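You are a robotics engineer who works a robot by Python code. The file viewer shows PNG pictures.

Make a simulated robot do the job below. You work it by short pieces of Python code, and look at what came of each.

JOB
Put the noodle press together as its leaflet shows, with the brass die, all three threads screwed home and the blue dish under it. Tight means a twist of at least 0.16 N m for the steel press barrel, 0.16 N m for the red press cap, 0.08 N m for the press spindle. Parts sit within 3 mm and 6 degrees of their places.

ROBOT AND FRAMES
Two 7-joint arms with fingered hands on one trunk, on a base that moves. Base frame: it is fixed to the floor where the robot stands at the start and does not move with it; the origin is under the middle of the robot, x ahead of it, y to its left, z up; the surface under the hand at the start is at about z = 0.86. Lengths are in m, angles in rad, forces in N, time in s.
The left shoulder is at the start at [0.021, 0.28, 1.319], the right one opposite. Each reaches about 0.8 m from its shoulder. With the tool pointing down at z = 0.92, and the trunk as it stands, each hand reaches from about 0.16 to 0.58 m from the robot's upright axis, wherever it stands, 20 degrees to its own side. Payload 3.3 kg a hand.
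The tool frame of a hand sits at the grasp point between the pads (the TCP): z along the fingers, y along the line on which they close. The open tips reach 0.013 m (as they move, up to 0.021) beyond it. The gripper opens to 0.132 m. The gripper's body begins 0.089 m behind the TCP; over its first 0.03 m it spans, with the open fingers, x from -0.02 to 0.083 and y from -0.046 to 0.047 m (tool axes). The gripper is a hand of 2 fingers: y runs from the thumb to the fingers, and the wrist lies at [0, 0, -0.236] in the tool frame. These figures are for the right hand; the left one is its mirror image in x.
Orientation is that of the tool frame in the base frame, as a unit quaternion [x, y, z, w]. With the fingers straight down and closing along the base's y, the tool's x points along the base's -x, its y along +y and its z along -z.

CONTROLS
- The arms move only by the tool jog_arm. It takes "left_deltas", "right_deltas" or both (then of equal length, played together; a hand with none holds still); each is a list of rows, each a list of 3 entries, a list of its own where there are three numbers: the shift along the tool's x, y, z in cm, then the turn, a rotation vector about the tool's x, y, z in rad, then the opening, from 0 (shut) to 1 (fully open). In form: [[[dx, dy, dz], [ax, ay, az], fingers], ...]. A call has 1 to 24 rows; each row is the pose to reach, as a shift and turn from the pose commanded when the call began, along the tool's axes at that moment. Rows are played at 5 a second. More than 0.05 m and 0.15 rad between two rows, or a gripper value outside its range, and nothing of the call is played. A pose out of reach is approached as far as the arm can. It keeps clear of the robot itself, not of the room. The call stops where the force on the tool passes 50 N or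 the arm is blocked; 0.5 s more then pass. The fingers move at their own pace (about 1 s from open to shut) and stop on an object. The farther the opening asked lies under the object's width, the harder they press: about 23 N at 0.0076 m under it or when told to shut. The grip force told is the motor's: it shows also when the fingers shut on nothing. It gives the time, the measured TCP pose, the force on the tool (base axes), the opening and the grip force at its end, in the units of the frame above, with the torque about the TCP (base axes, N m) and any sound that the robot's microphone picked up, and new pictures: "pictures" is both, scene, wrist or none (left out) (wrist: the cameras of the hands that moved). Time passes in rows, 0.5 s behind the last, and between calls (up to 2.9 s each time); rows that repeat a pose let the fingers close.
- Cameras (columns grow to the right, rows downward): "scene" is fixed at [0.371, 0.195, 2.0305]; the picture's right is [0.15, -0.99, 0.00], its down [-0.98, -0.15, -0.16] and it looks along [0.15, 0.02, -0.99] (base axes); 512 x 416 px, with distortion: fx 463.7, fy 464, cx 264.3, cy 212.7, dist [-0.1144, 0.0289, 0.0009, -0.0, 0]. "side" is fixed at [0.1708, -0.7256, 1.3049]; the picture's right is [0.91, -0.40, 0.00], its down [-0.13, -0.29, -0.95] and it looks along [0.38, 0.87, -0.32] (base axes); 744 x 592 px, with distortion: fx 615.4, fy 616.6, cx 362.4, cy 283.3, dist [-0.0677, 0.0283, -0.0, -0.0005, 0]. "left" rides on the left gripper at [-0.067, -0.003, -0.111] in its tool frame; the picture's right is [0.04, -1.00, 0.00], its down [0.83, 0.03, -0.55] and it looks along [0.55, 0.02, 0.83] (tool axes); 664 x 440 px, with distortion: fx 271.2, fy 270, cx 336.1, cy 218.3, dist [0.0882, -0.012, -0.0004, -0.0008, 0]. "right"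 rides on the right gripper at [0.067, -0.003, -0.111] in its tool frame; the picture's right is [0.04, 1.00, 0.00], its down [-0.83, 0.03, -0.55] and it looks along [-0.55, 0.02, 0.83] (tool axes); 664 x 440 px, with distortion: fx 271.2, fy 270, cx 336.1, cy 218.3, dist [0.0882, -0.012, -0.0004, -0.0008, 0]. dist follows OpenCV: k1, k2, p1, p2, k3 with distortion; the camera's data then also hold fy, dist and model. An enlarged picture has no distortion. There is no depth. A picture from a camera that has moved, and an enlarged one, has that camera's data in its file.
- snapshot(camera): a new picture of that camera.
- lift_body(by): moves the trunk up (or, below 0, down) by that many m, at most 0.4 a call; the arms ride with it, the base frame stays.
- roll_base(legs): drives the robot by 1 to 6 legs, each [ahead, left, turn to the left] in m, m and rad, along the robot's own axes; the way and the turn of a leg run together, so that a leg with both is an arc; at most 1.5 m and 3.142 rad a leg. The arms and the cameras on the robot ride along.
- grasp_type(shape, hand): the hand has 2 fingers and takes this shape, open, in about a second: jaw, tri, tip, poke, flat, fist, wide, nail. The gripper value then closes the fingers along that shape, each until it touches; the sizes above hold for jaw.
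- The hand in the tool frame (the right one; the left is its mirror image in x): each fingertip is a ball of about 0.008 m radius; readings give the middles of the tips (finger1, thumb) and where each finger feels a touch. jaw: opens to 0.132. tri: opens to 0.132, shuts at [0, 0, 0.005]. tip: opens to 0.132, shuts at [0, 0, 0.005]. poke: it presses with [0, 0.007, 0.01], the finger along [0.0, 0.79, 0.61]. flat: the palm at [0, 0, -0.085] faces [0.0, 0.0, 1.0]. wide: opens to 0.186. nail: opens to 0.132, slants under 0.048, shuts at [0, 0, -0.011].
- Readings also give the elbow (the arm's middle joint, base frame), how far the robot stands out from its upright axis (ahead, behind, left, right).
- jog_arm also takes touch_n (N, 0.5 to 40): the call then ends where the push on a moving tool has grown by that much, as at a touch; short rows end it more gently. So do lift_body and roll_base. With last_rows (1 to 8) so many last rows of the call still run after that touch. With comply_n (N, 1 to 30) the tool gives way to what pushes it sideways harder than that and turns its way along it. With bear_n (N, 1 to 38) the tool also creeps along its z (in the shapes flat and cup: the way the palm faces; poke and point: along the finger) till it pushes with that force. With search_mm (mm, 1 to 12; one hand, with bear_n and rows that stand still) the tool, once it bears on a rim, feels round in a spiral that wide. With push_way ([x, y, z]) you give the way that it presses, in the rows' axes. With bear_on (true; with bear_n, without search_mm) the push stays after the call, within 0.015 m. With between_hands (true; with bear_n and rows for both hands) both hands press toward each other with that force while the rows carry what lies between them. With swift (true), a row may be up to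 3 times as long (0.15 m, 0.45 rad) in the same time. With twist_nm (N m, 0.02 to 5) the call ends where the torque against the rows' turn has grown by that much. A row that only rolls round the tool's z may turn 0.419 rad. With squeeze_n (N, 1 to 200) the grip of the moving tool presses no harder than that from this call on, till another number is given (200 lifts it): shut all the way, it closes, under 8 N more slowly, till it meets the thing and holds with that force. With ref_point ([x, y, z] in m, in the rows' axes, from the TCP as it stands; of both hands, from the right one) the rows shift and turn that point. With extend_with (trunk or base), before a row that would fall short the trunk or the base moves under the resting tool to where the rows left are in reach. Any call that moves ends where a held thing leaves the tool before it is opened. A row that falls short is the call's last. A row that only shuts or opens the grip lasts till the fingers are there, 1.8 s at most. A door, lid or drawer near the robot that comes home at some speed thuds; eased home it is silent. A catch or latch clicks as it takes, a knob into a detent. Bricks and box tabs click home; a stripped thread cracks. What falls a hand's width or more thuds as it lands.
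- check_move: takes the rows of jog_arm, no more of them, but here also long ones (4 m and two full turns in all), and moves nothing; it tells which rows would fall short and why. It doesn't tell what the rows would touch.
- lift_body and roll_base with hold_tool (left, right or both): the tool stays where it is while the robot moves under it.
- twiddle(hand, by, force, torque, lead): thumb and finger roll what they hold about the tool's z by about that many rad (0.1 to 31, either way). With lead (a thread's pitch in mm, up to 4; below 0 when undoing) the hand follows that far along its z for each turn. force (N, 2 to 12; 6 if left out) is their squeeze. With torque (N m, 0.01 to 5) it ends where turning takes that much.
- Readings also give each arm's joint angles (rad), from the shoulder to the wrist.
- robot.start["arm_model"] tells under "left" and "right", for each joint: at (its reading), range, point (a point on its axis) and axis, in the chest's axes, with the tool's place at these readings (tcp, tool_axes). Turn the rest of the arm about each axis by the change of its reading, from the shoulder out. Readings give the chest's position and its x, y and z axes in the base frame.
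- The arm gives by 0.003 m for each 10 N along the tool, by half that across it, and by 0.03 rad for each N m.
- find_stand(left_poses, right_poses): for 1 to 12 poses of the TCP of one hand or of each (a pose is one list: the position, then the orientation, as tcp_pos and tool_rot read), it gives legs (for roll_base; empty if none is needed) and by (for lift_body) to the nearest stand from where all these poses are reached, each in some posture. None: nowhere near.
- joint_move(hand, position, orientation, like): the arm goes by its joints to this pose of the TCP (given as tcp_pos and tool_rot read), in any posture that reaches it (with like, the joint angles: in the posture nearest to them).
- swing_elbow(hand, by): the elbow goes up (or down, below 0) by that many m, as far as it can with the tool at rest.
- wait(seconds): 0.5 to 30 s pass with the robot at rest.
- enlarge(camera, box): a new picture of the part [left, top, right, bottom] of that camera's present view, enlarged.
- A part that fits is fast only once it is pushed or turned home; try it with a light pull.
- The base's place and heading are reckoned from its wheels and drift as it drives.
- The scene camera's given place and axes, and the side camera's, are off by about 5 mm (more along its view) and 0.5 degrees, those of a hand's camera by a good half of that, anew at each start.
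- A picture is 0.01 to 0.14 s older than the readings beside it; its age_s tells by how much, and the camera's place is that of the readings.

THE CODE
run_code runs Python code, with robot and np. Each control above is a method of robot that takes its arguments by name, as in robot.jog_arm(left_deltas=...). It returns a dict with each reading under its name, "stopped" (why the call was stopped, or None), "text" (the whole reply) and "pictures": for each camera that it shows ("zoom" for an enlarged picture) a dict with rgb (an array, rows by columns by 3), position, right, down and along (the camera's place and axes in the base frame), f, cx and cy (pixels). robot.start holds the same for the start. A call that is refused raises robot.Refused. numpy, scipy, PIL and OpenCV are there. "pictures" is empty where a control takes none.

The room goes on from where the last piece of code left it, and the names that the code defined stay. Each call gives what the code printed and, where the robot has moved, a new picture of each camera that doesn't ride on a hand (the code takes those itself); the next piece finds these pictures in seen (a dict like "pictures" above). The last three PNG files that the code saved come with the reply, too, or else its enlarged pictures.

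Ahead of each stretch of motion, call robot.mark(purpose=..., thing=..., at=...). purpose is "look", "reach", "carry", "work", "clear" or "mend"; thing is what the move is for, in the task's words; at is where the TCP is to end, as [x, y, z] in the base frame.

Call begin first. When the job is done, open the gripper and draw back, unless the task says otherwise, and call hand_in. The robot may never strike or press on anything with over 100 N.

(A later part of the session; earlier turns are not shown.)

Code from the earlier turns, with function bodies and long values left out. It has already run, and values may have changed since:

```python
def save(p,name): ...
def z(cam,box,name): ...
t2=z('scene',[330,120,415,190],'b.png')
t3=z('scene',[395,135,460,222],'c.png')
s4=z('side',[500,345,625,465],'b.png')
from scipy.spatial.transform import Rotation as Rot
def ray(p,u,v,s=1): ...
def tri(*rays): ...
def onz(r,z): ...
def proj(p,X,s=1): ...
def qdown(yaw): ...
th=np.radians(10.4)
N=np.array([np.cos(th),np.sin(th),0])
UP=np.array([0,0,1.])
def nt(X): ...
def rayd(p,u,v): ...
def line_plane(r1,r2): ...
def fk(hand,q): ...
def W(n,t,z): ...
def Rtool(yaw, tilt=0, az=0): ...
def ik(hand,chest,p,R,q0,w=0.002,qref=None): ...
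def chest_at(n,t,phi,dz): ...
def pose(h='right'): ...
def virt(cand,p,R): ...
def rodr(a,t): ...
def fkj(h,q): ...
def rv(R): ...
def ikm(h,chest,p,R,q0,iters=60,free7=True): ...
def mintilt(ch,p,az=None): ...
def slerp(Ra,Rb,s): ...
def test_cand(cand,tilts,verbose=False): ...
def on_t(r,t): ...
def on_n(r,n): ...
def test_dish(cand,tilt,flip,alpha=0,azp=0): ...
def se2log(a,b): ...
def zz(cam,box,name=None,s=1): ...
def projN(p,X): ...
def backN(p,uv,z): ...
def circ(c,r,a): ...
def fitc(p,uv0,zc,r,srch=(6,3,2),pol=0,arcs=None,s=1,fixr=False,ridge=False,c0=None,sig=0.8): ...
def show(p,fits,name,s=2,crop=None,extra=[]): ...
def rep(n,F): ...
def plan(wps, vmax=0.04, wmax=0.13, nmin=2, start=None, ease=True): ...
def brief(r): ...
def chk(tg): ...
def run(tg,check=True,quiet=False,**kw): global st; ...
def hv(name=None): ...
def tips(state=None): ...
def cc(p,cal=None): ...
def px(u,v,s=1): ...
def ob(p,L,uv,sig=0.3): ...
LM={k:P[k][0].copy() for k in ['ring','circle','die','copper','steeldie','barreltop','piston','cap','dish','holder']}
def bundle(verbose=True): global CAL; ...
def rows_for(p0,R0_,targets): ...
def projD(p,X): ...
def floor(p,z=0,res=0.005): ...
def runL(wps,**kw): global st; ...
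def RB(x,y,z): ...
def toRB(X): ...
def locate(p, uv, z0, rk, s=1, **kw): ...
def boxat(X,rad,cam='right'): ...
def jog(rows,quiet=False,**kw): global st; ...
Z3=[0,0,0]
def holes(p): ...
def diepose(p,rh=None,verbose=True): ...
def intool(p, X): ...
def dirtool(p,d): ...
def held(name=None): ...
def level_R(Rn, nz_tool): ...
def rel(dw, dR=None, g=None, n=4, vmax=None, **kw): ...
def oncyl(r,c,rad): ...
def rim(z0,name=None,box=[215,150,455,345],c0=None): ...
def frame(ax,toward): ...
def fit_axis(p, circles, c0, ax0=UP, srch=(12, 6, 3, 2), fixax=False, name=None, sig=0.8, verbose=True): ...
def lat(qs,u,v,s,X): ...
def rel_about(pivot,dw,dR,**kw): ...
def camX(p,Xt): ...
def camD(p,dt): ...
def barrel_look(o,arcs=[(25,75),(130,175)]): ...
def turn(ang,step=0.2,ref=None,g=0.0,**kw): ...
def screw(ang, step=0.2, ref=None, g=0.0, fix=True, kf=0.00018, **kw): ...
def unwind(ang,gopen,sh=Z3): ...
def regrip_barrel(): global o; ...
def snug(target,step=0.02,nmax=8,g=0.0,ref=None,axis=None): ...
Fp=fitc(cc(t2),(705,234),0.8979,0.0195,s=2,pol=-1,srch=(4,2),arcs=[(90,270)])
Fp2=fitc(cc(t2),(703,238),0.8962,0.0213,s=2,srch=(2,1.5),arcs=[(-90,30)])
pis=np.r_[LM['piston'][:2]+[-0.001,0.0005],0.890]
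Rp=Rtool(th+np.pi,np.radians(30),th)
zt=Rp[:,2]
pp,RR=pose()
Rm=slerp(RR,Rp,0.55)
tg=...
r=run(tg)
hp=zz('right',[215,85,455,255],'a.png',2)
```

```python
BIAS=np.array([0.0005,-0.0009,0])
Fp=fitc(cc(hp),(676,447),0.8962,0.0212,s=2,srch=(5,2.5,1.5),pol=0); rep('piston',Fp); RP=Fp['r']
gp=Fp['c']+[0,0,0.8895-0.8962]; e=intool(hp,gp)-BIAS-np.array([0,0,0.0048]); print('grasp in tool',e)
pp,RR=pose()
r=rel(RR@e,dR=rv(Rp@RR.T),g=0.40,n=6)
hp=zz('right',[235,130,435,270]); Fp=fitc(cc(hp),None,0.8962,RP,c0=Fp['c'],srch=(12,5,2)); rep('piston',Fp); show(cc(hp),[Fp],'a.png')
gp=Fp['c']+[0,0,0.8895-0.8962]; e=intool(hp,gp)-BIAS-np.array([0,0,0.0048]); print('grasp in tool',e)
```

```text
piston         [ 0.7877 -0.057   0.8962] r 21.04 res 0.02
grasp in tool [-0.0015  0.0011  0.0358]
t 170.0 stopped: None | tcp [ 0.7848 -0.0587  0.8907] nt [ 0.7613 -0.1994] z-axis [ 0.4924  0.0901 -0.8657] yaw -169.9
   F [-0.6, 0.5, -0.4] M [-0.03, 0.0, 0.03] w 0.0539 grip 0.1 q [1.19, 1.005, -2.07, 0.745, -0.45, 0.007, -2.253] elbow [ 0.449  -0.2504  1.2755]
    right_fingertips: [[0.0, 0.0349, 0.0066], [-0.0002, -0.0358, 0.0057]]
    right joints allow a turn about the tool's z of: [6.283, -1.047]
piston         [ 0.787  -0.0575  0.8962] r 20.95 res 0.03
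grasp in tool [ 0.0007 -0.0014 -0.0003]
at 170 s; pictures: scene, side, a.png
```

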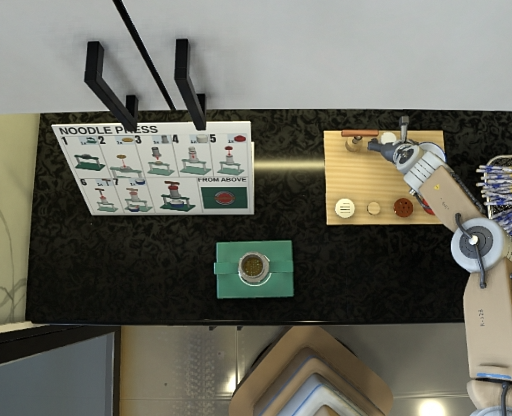

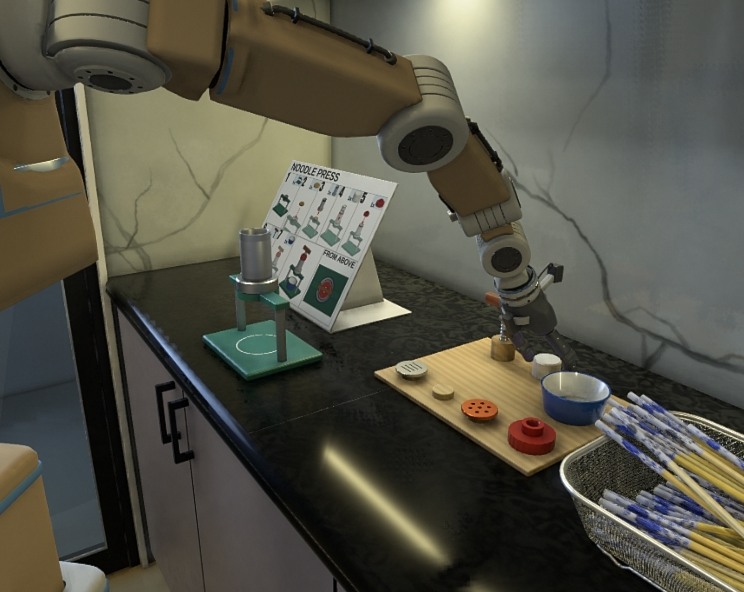

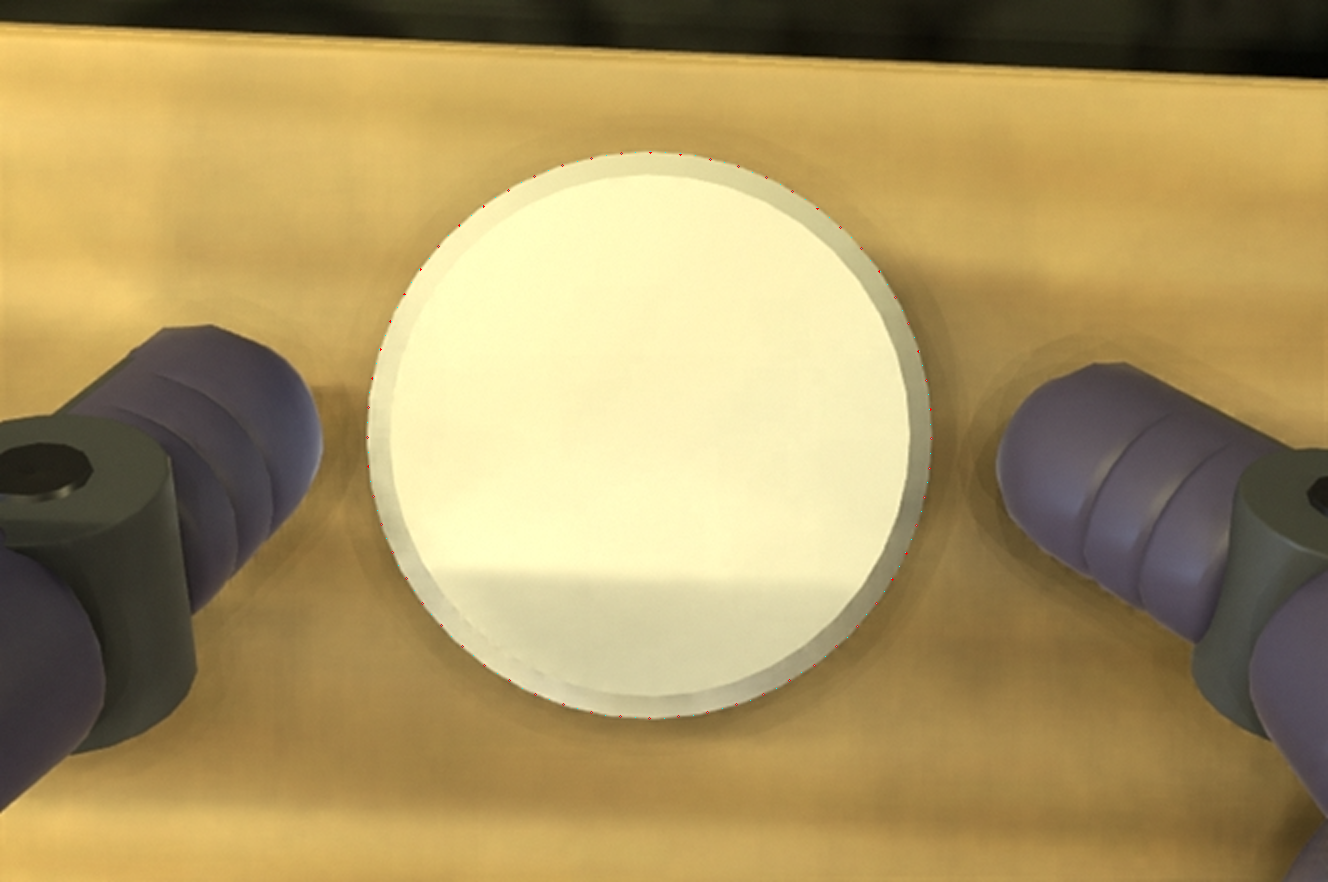

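```python
r=jog([([0.09,-0.08,0.0],Z3,0.36),([0.09,-0.08,0.0],Z3,0.0),([0.09,-0.08,0.0],Z3,0.0),([0.09,-0.08,0.0],Z3,0.0)],squeeze_n=8)
robot.mark(purpose='carry',thing='white piston',at=[0.407,0.2275,1.085])
r=rel(np.array([0,0,0.012])-N*0.004,n=3)
PC=[(0,0.0210,[(0,360)],0)]
def piston_look(name=None,ct=np.array([0.004,-0.001,-0.001])):
    hp=zz('right',[235,130,435,270]); c=camX(hp,ct)
    Fp=locate(hp,None,c[2],0.021,c0=c,srch=(14,6,2)); Fp2=locate(hp,None,c[2]+0.0017,0.0192,c0=Fp['c']+[0,0,0.0017],srch=(3,2))
    if name: show(cc(hp),[Fp,Fp2],name)
    print('piston',Fp['C'],'tool',intool(hp,Fp['C']),'face-rim',Fp2['c']-Fp['c']); return hp,Fp
hp,Fp=piston_look('a.png'); sp=zz('side',[490,290,600,400],'b.png',1.3)
```

```text
t 171.6 stopped: None | tcp [ 0.7847 -0.0585  0.891 ] nt [ 0.7612 -0.1992] z-axis [ 0.4926  0.0881 -0.8658] yaw -169.9
   F [0.1, 0.1, 0.3] M [0.03, 0.0, 0.0] w 0.0387 grip 8.7 q [1.187, 0.997, -2.07, 0.728, -0.449, 0.016, -2.255] elbow [ 0.4459 -0.2482  1.2718]
    right_mean force: [0.08, 0.49, 0.16]
    right_fingertips: [[0.0005, 0.0261, 0.0052], [0.0008, -0.0281, 0.0039]]
    right_touch: [[-0.0013, 0.0211, 0.0036], [0.0, -0.0215, 0.005]]
    right joints allow a turn about the tool's z of: [6.283, -1.047]
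t 172.5 stopped: None | tcp [ 0.7813 -0.0617  0.9036] nt [ 0.7573 -0.2017] z-axis [ 0.4943  0.0883 -0.8648] yaw -169.9
   F [-0.6, -0.4, 0.4] M [-0.01, 0.01, 0.03] w 0.0387 grip 7.5 q [1.244, 1.059, -2.07, 0.846, -0.482, -0.045, -2.267] elbow [ 0.4493 -0.2595  1.2871]
    right_fingertips: [[0.0005, 0.0261, 0.0052], [0.0008, -0.0281, 0.0039]]
    right_touch: [[-0.0012, 0.021, 0.0035], [0.0004, -0.0211, 0.0054]]
    right joints allow a turn about the tool's z of: [6.283, -1.047]
piston [ 0.782 -0.059  0.903] tool [ 0.0007 -0.0023  0.0019] face-rim [-0.0001 -0.0002  0.0017]
at 173 s; pictures: scene, side, a.png, b.png
```

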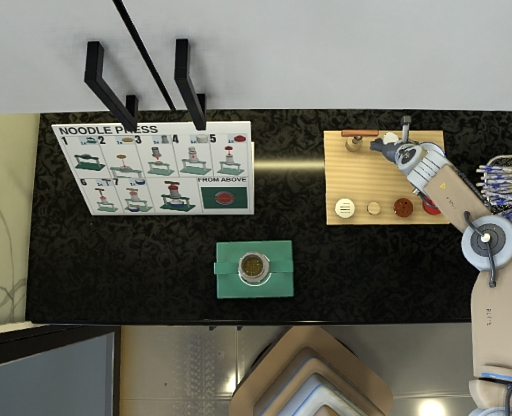

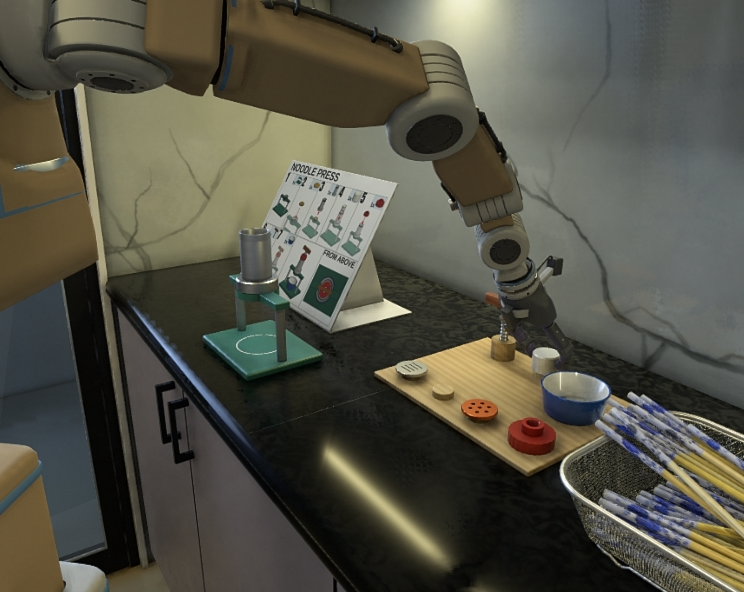

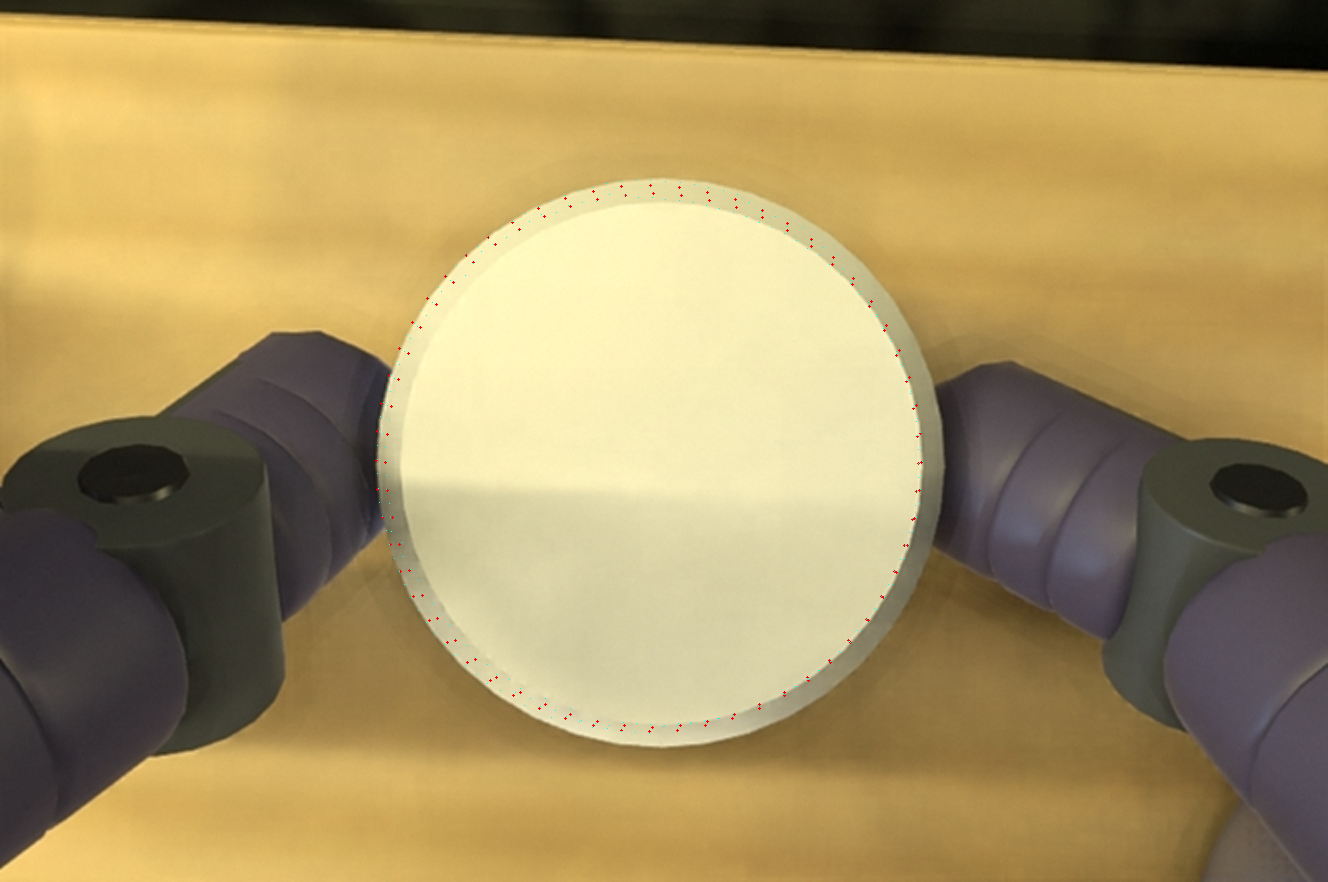

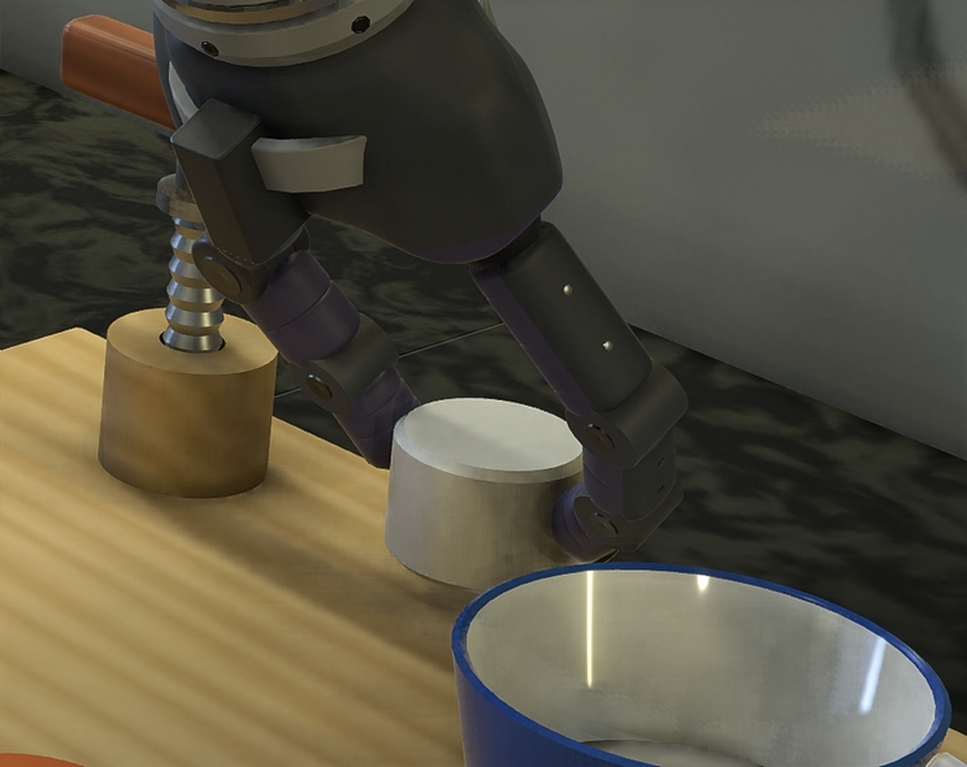

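```python
BAR=np.array([0.407,0.2275,1.0718]); pp,RR=pose()
def Rz_(a): return Rot.from_euler('z',a).as_matrix()
Re=Rz_(np.radians(45))@Rp
pt=BAR+[0,0,0.0205+0.016]-Re@np.array([0,0,0.0048])
tg=plan([(pp-zt*0.05,Rp,0),(pp-zt*0.125,Rp,0),(W(0.58,-0.05,1.10),Rz_(np.radians(18))@Rp,0),(pt+W(0.03,-0.04,0.015),Rz_(np.radians(40))@Rp,0),(pt,Re,0)],vmax=0.03); print(len(tg),chk(tg))
r=run(tg)
hp=zz('right',[235,125,435,275],'a.png',2); sp=zz('side',[215,175,295,250],'b.png',1.5)
```

```text
22 None
t 178.1 stopped: None | tcp [0.4041 0.226  1.1158] nt [0.4383 0.1493] z-axis [ 0.2825  0.4132 -0.8657] yaw -124.4
   F [-0.1, -0.3, -0.3] M [0.0, 0.06, -0.01] w 0.038 grip 8.3 q [1.998, 0.569, -2.011, 2.023, -1.183, -0.29, -1.67] elbow [ 0.4298 -0.1203  1.4453]
    right_fingertips: [[0.0005, 0.0261, 0.0052], [0.0003, -0.027, 0.0038]]
    right_touch: [[-0.0017, 0.0208, 0.005], [0.0013, -0.0213, 0.0049]]
    right joints allow a turn about the tool's z of: [4.712, -1.396]
at 178 s; pictures: scene, side, a.png, b.png
```

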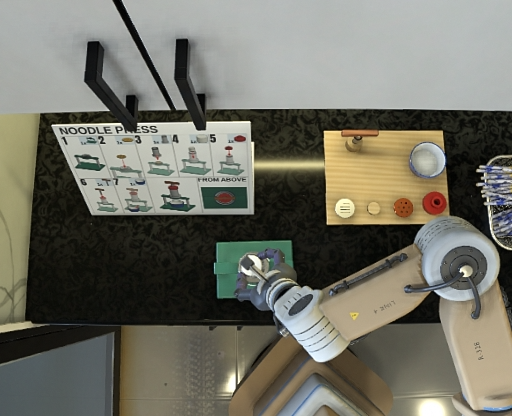

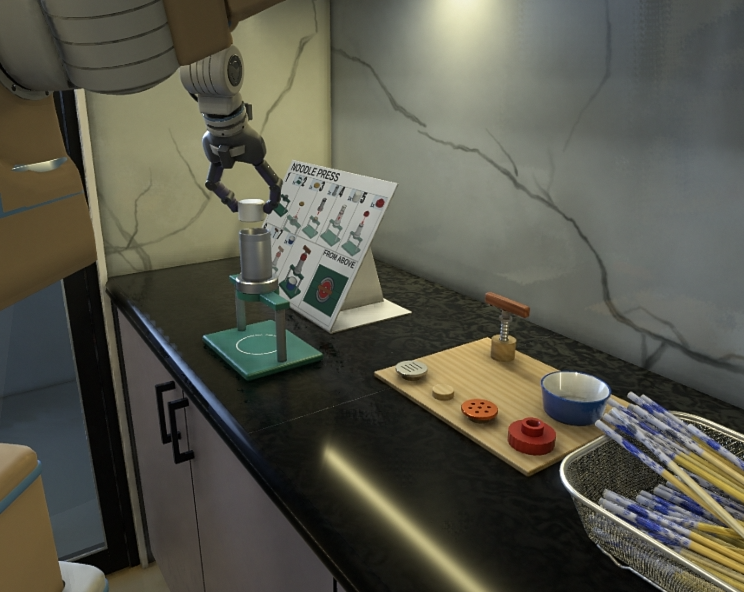

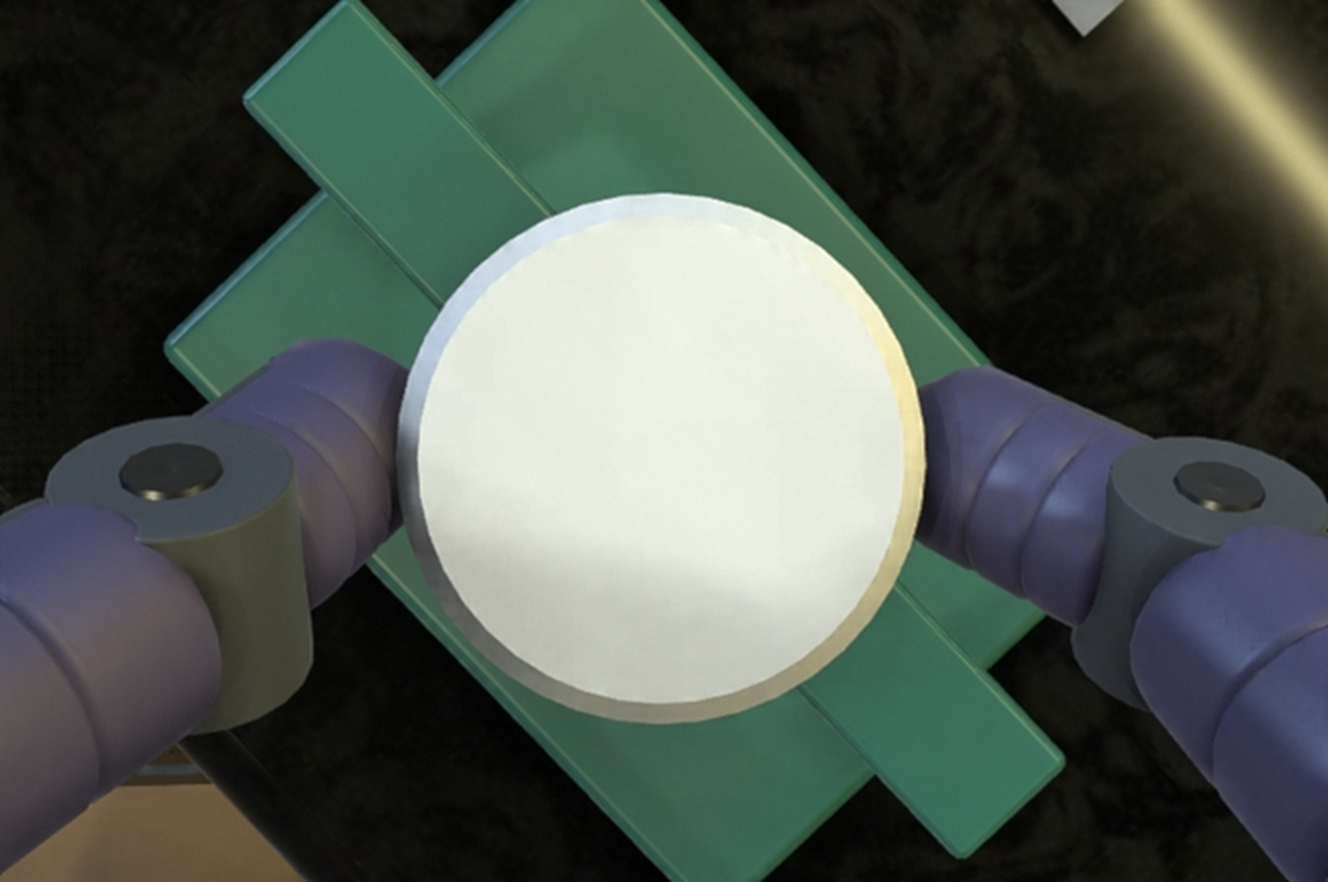

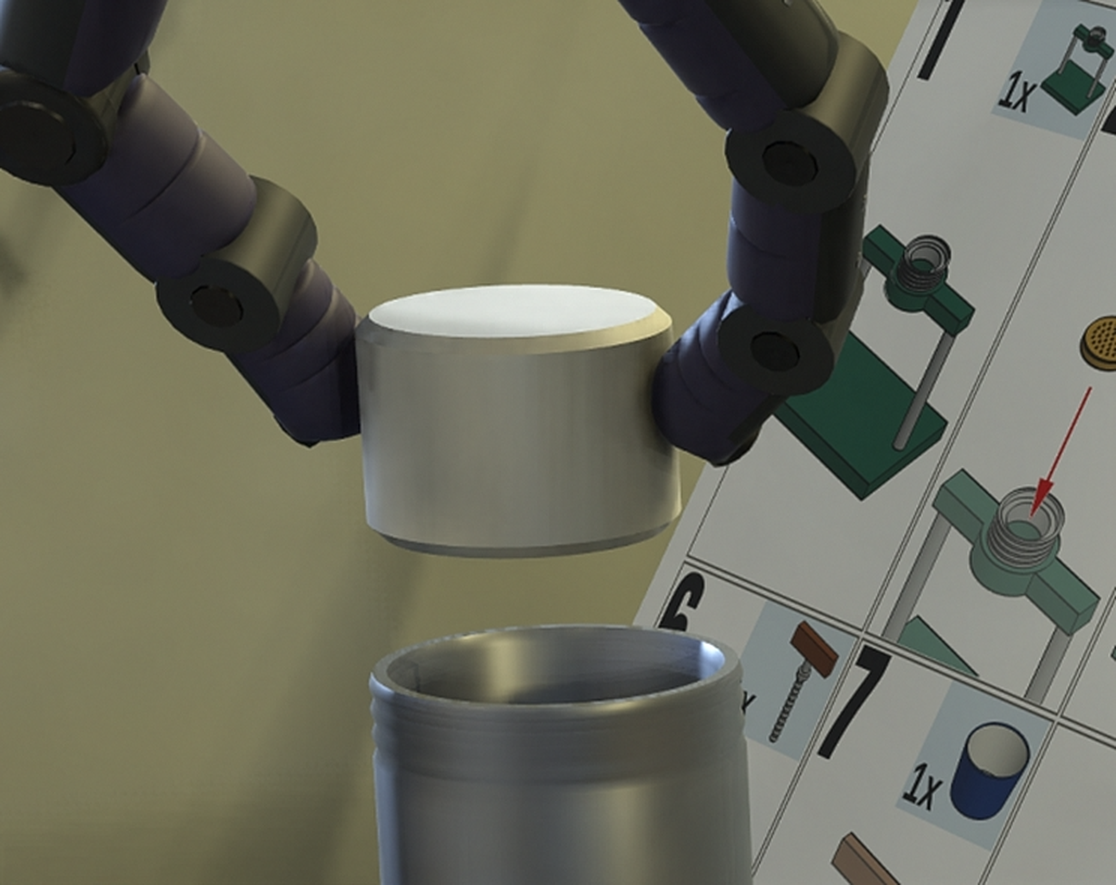

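```python
q=cc(hp); cs=np.array([onz(ray(q,u,v,2),0.9765) for u,v in [(243,100),(350,-4),(1065,763),(961,859)]]); cen=(cs[0]+cs[2])/2; print(cs,cen,cs.mean(0))
c=onz(ray(q,662,458,2),pose()[0][2]+0.003); Fp=locate(hp,None,c[2],0.021,c0=c,srch=(3,2)); print('piston',Fp['C'],Fp['r'],'offset',Fp['C']-cs.mean(0))
qs=cc(sp); Yb,LR=lat(qs,556,666,1.5,LM['ring']); Yp,_=lat(qs,524,528,1.5,LM['ring']); Yt,_=lat(qs,514,320,1.5,LM['ring'])
print('side lateral bottom',(Yp-Yb)@LR,'top',(Yt-Yb)@LR,'gap',Yp[2]-Yb[2],'hand lateral',(Fp['C']-cs.mean(0))@LR)
```

```text
[[0.3773 0.3118 0.9765]
 [0.4014 0.3165 0.9765]
 [0.4344 0.1437 0.9765]
 [0.4105 0.1391 0.9765]] [0.4058 0.2277 0.9765] [0.4059 0.2278 0.9765]
piston [0.4026 0.2274 1.1192] 0.02106017250622929 offset [-0.0033 -0.0004  0.1427]
side lateral bottom -0.003305319903989546 top -0.003114065405335245 gap 0.019459468559020365 hand lateral -0.0030920063497559646
at 178 s; pictures: none, as the robot has not moved
```

```python
pp,RR=pose(); d=np.array([0.0032,0.0003,0])
tg=[(pp+d*s+[0,0,-z_],RR,0) for s,z_ in [(0.5,0.002),(1,0.006),(1,0.010),(1,0.014),(1,0.018),(1,0.021),(1,0.024),(1,0.027),(1,0.029),(1,0.030)]]
r=run(tg,check=False,touch_n=2.5)
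hp=zz('right',[235,125,435,275],'a.png',2); sp=zz('side',[215,175,295,250],'b.png',1.5)
```

```text
t 180.4 stopped: None | tcp [0.4073 0.227  1.0845] nt [0.4416 0.1497] z-axis [ 0.2825  0.4132 -0.8657] yaw -124.4
   F [-0.2, 1.0, 1.9] M [-0.02, -0.05, -0.01] w 0.038 grip 8.1 q [1.915, 0.571, -2.04, 1.993, -1.131, -0.372, -1.707] elbow [ 0.4329 -0.1177  1.426 ]
    right_fingertips: [[0.0005, 0.0261, 0.0052], [0.0003, -0.027, 0.0038]]
    right_touch: [[0.0, 0.0221, 0.0064], [0.0015, -0.0224, 0.0054]]
    right joints allow a turn about the tool's z of: [4.712, -1.396]
at 180 s; pictures: scene, side, a.png, b.png
```

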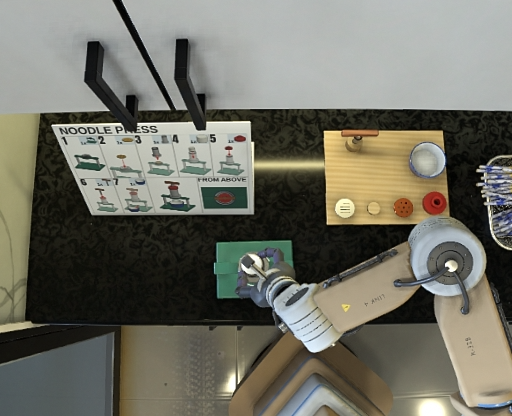

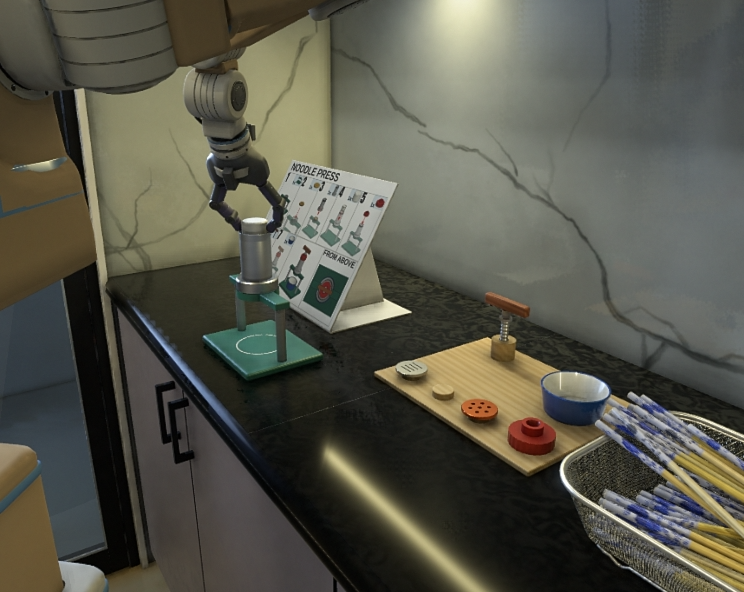

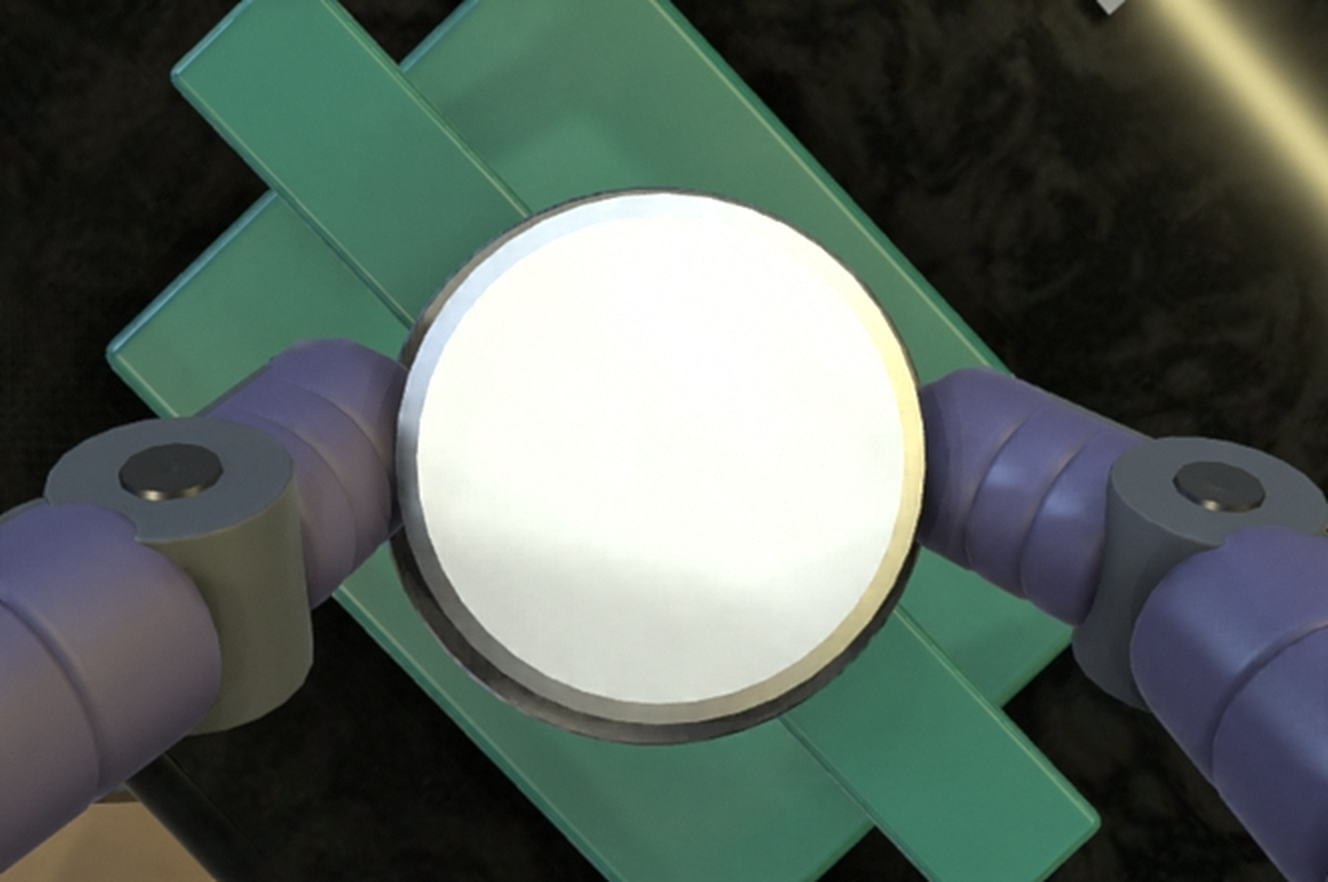

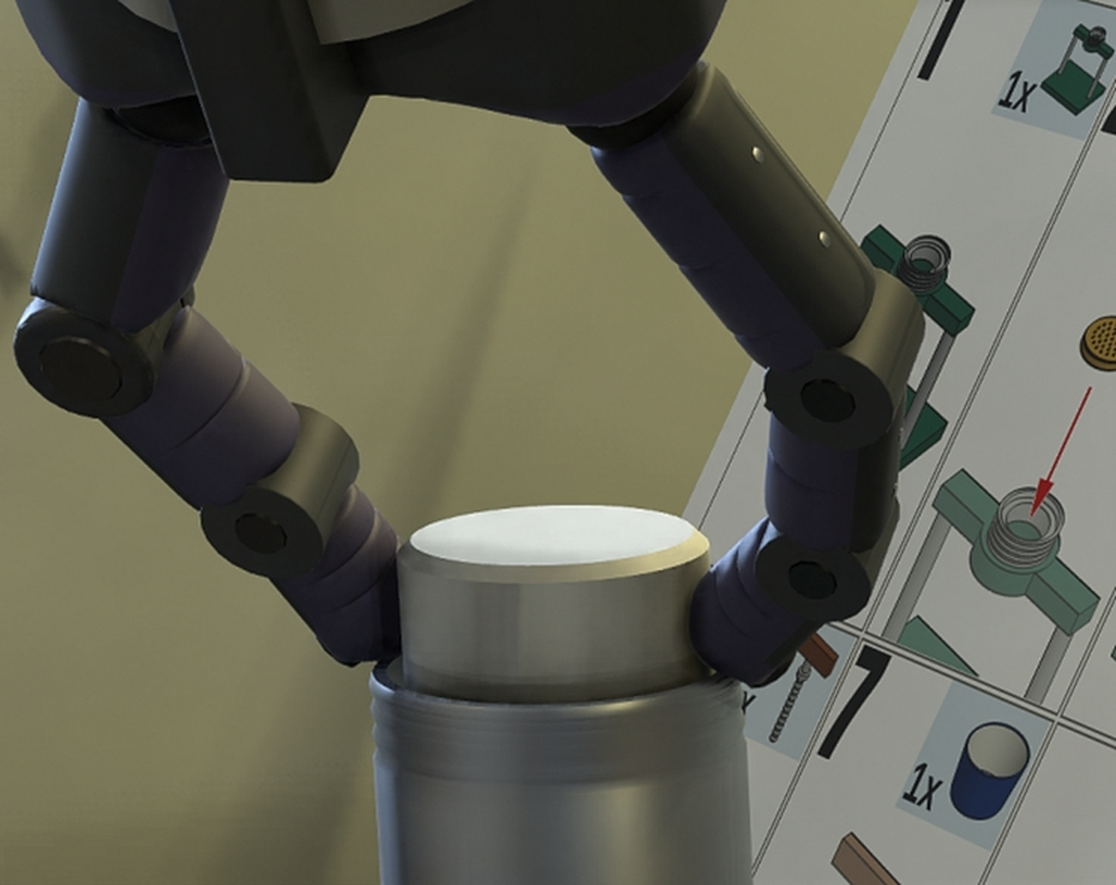

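```python
robot.mark(purpose='clear',thing='white piston',at=list(pose()[0]+[0,0,0.03]))
pp,RR=pose(); u=RR.T@UP*100
r=jog([(Z3,Z3,0.42),(u*0.005,Z3,0.46),(u*0.018,Z3,0.52),(u*0.028,Z3,0.56)],squeeze_n=200)
hp=zz('right',[255,135,415,255],'a.png',2); q=cc(hp)
Fb=fitc(q,None,1.0718,0.0228,c0=BAR,srch=(16,6,2),pol=1); rep('bore',Fb)
```

```text
t 182.2 stopped: None | tcp [0.4076 0.2262 1.1114] nt [0.4417 0.1489] z-axis [ 0.2816  0.4144 -0.8655] yaw -124.5
   F [-0.1, 0.3, 0.1] M [0.01, 0.03, 0.03] w 0.0724 grip 0.1 q [1.977, 0.579, -2.007, 2.011, -1.176, -0.304, -1.693] elbow [ 0.4308 -0.1238  1.445 ]
    right_fingertips: [[-0.0002, 0.0442, 0.0049], [0.0001, -0.0451, 0.0048]]
    right joints allow a turn about the tool's z of: [4.712, -1.396]
bore           [0.4072 0.2268 1.0718] r 22.87 res 0.00
at 182 s; pictures: scene, side, a.png
```

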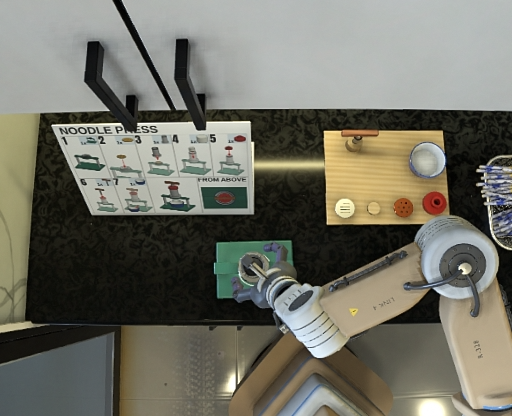

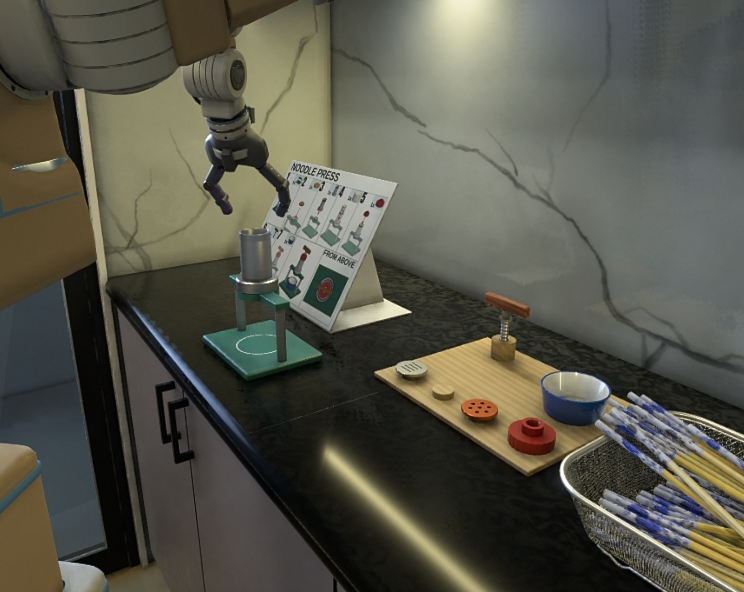

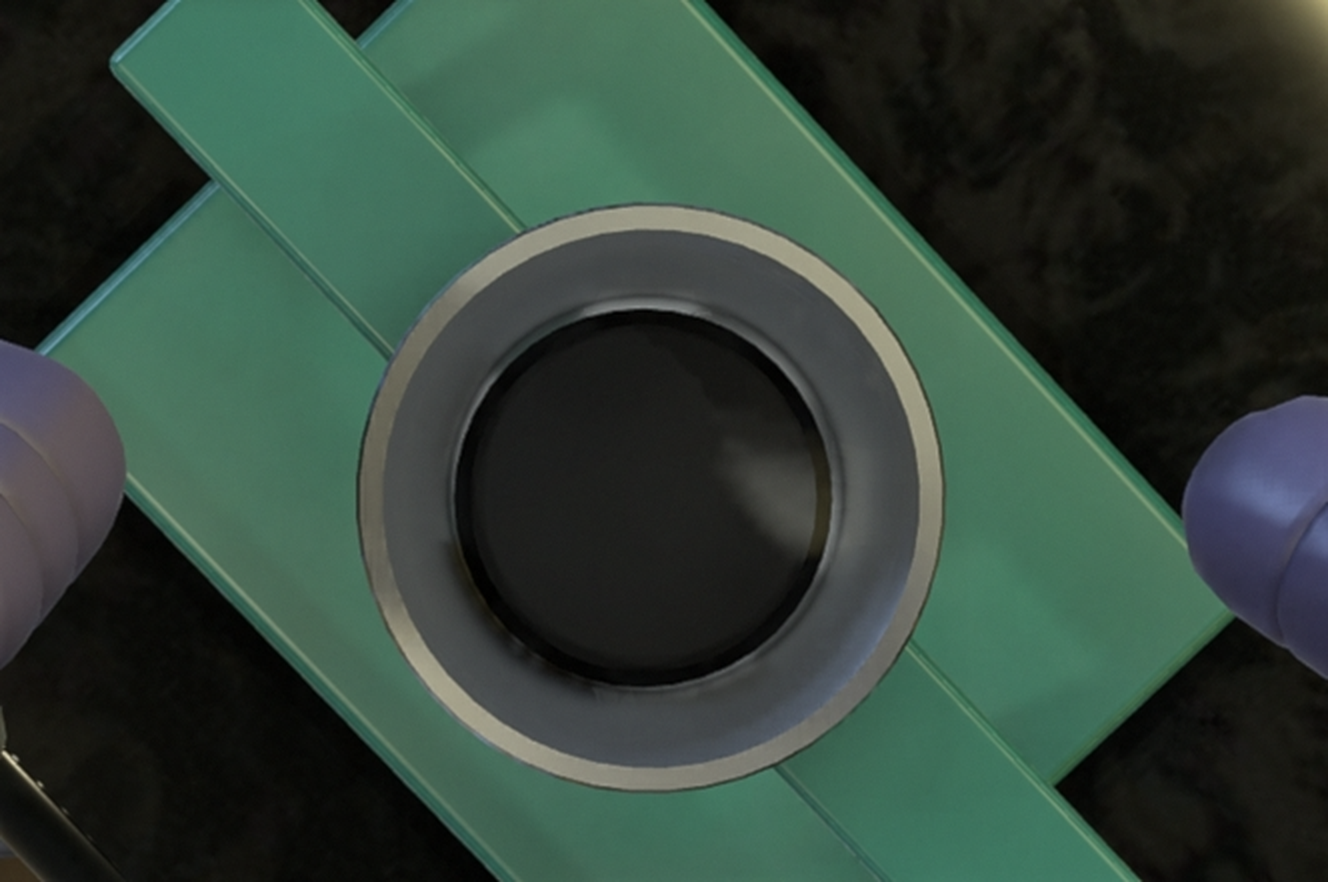

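```python
q3=cc(t3); capc=LM['cap']
Fk=fitc(q3,(600,641),0.896,0.0135,s=2,srch=(3,2),arcs=[(-130,30)]); rep('boss',Fk)
qs=cc(s4)
print('body top',oncyl(ray(qs,220,479),capc,0.0295)[2],'bottom',oncyl(ray(qs,220,536),capc,0.0295)[2],'boss top',oncyl(ray(qs,222,409),capc,0.0135)[2],'boss foot',oncyl(ray(qs,222,447),capc,0.0135)[2])
a_,LR_=lat(qs,103,430,1,capc); b_,_=lat(qs,339,445,1,capc); print('body dia',(b_-a_)@LR_)
print('chopstick ends',nt(tri(ray(cc(t3),1000,477,2),ray(qs,543,385))[0]))
cap=np.r_[capc[:2]+[-0.001,0.0005],0.8855]; Rc=Rtool(np.radians(160)); pp,RR=pose()
tg=plan([(W(0.50,0.05,1.11),slerp(RR,Rc,0.35),0.56),(W(0.58,-0.15,1.02),slerp(RR,Rc,0.85),0.57),(cap+W(0,0.025,0.07),Rc,0.58),(cap+[0,0,0.03],Rc,0.58)]); print(len(tg),chk(tg+[(cap,Rc,0.58)]))
```

```text
boss           [ 0.6455 -0.199   0.896 ] r 13.96 res 0.01
body top 0.8847630862683757 bottom 0.8682792005445932 boss top 0.8953621604481128 boss foot 0.8843315768740306
body dia 0.05933776231859317
chopstick ends [ 0.625  -0.3966  0.9316]
17 None
at 182 s; pictures: scene, side
```

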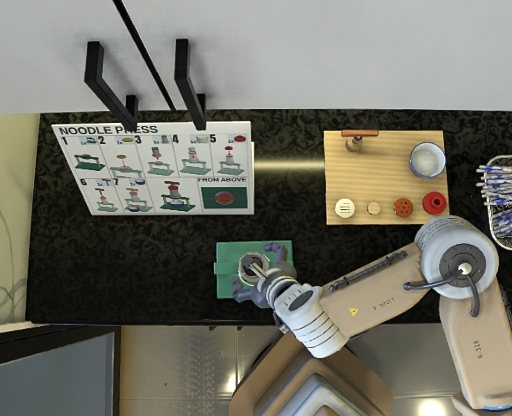

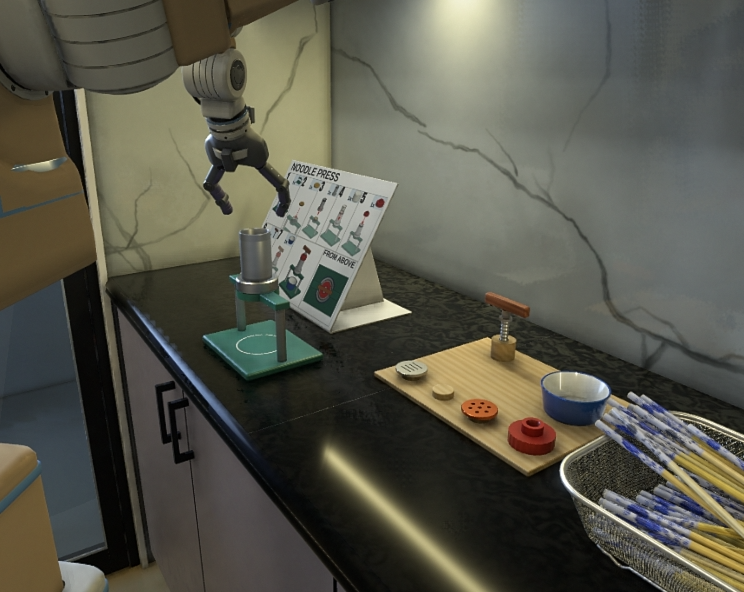

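```python
robot.mark(purpose='reach',thing='red press cap',at=list(cap))
r=run(tg)
hc=zz('right',[225,100,445,250]); q=cc(hc)
Fk=locate(hc,None,0.8957,0.01396,c0=np.r_[cap[:2],0.8957],srch=(10,4,2)); rep('boss',Fk); print(Fk['C'],intool(hc,Fk['c']))
Fk2=fitc(q,None,0.885,0.0295,c0=np.r_[Fk['c'][:2],0.885],srch=(6,3,2),arcs=[(50,270)]); rep('body',Fk2)
show(q,[Fk,Fk2],'a.png'); sp=zz('side',[480,360,600,475],'b.png',1.2)
```

```text
t 186.7 stopped: None | tcp [ 0.6444 -0.1972  0.9179] nt [ 0.5982 -0.3103] z-axis [ 0.0003  0.002  -1.    ] yaw 160.1
   F [-0.2, -1.0, 0.7] M [0.01, 0.0, 0.01] w 0.0752 grip 0.0 q [1.552, 1.417, -2.234, 1.161, -0.923, 0.251, -1.934] elbow [ 0.4244 -0.3545  1.331 ]
    right_fingertips: [[-0.0003, 0.046, 0.0048], [0.0, -0.0456, 0.0049]]
    right joints allow a turn about the tool's z of: [5.061, -1.047]
boss           [ 0.643  -0.1989  0.8957] r 13.34 res 0.18
[ 0.6399 -0.1981  0.8894] [-0.0004  0.0025  0.0223]
body           [ 0.6443 -0.1991  0.885 ] r 29.31 res 0.25
at 187 s; pictures: scene, side, a.png, b.png
```

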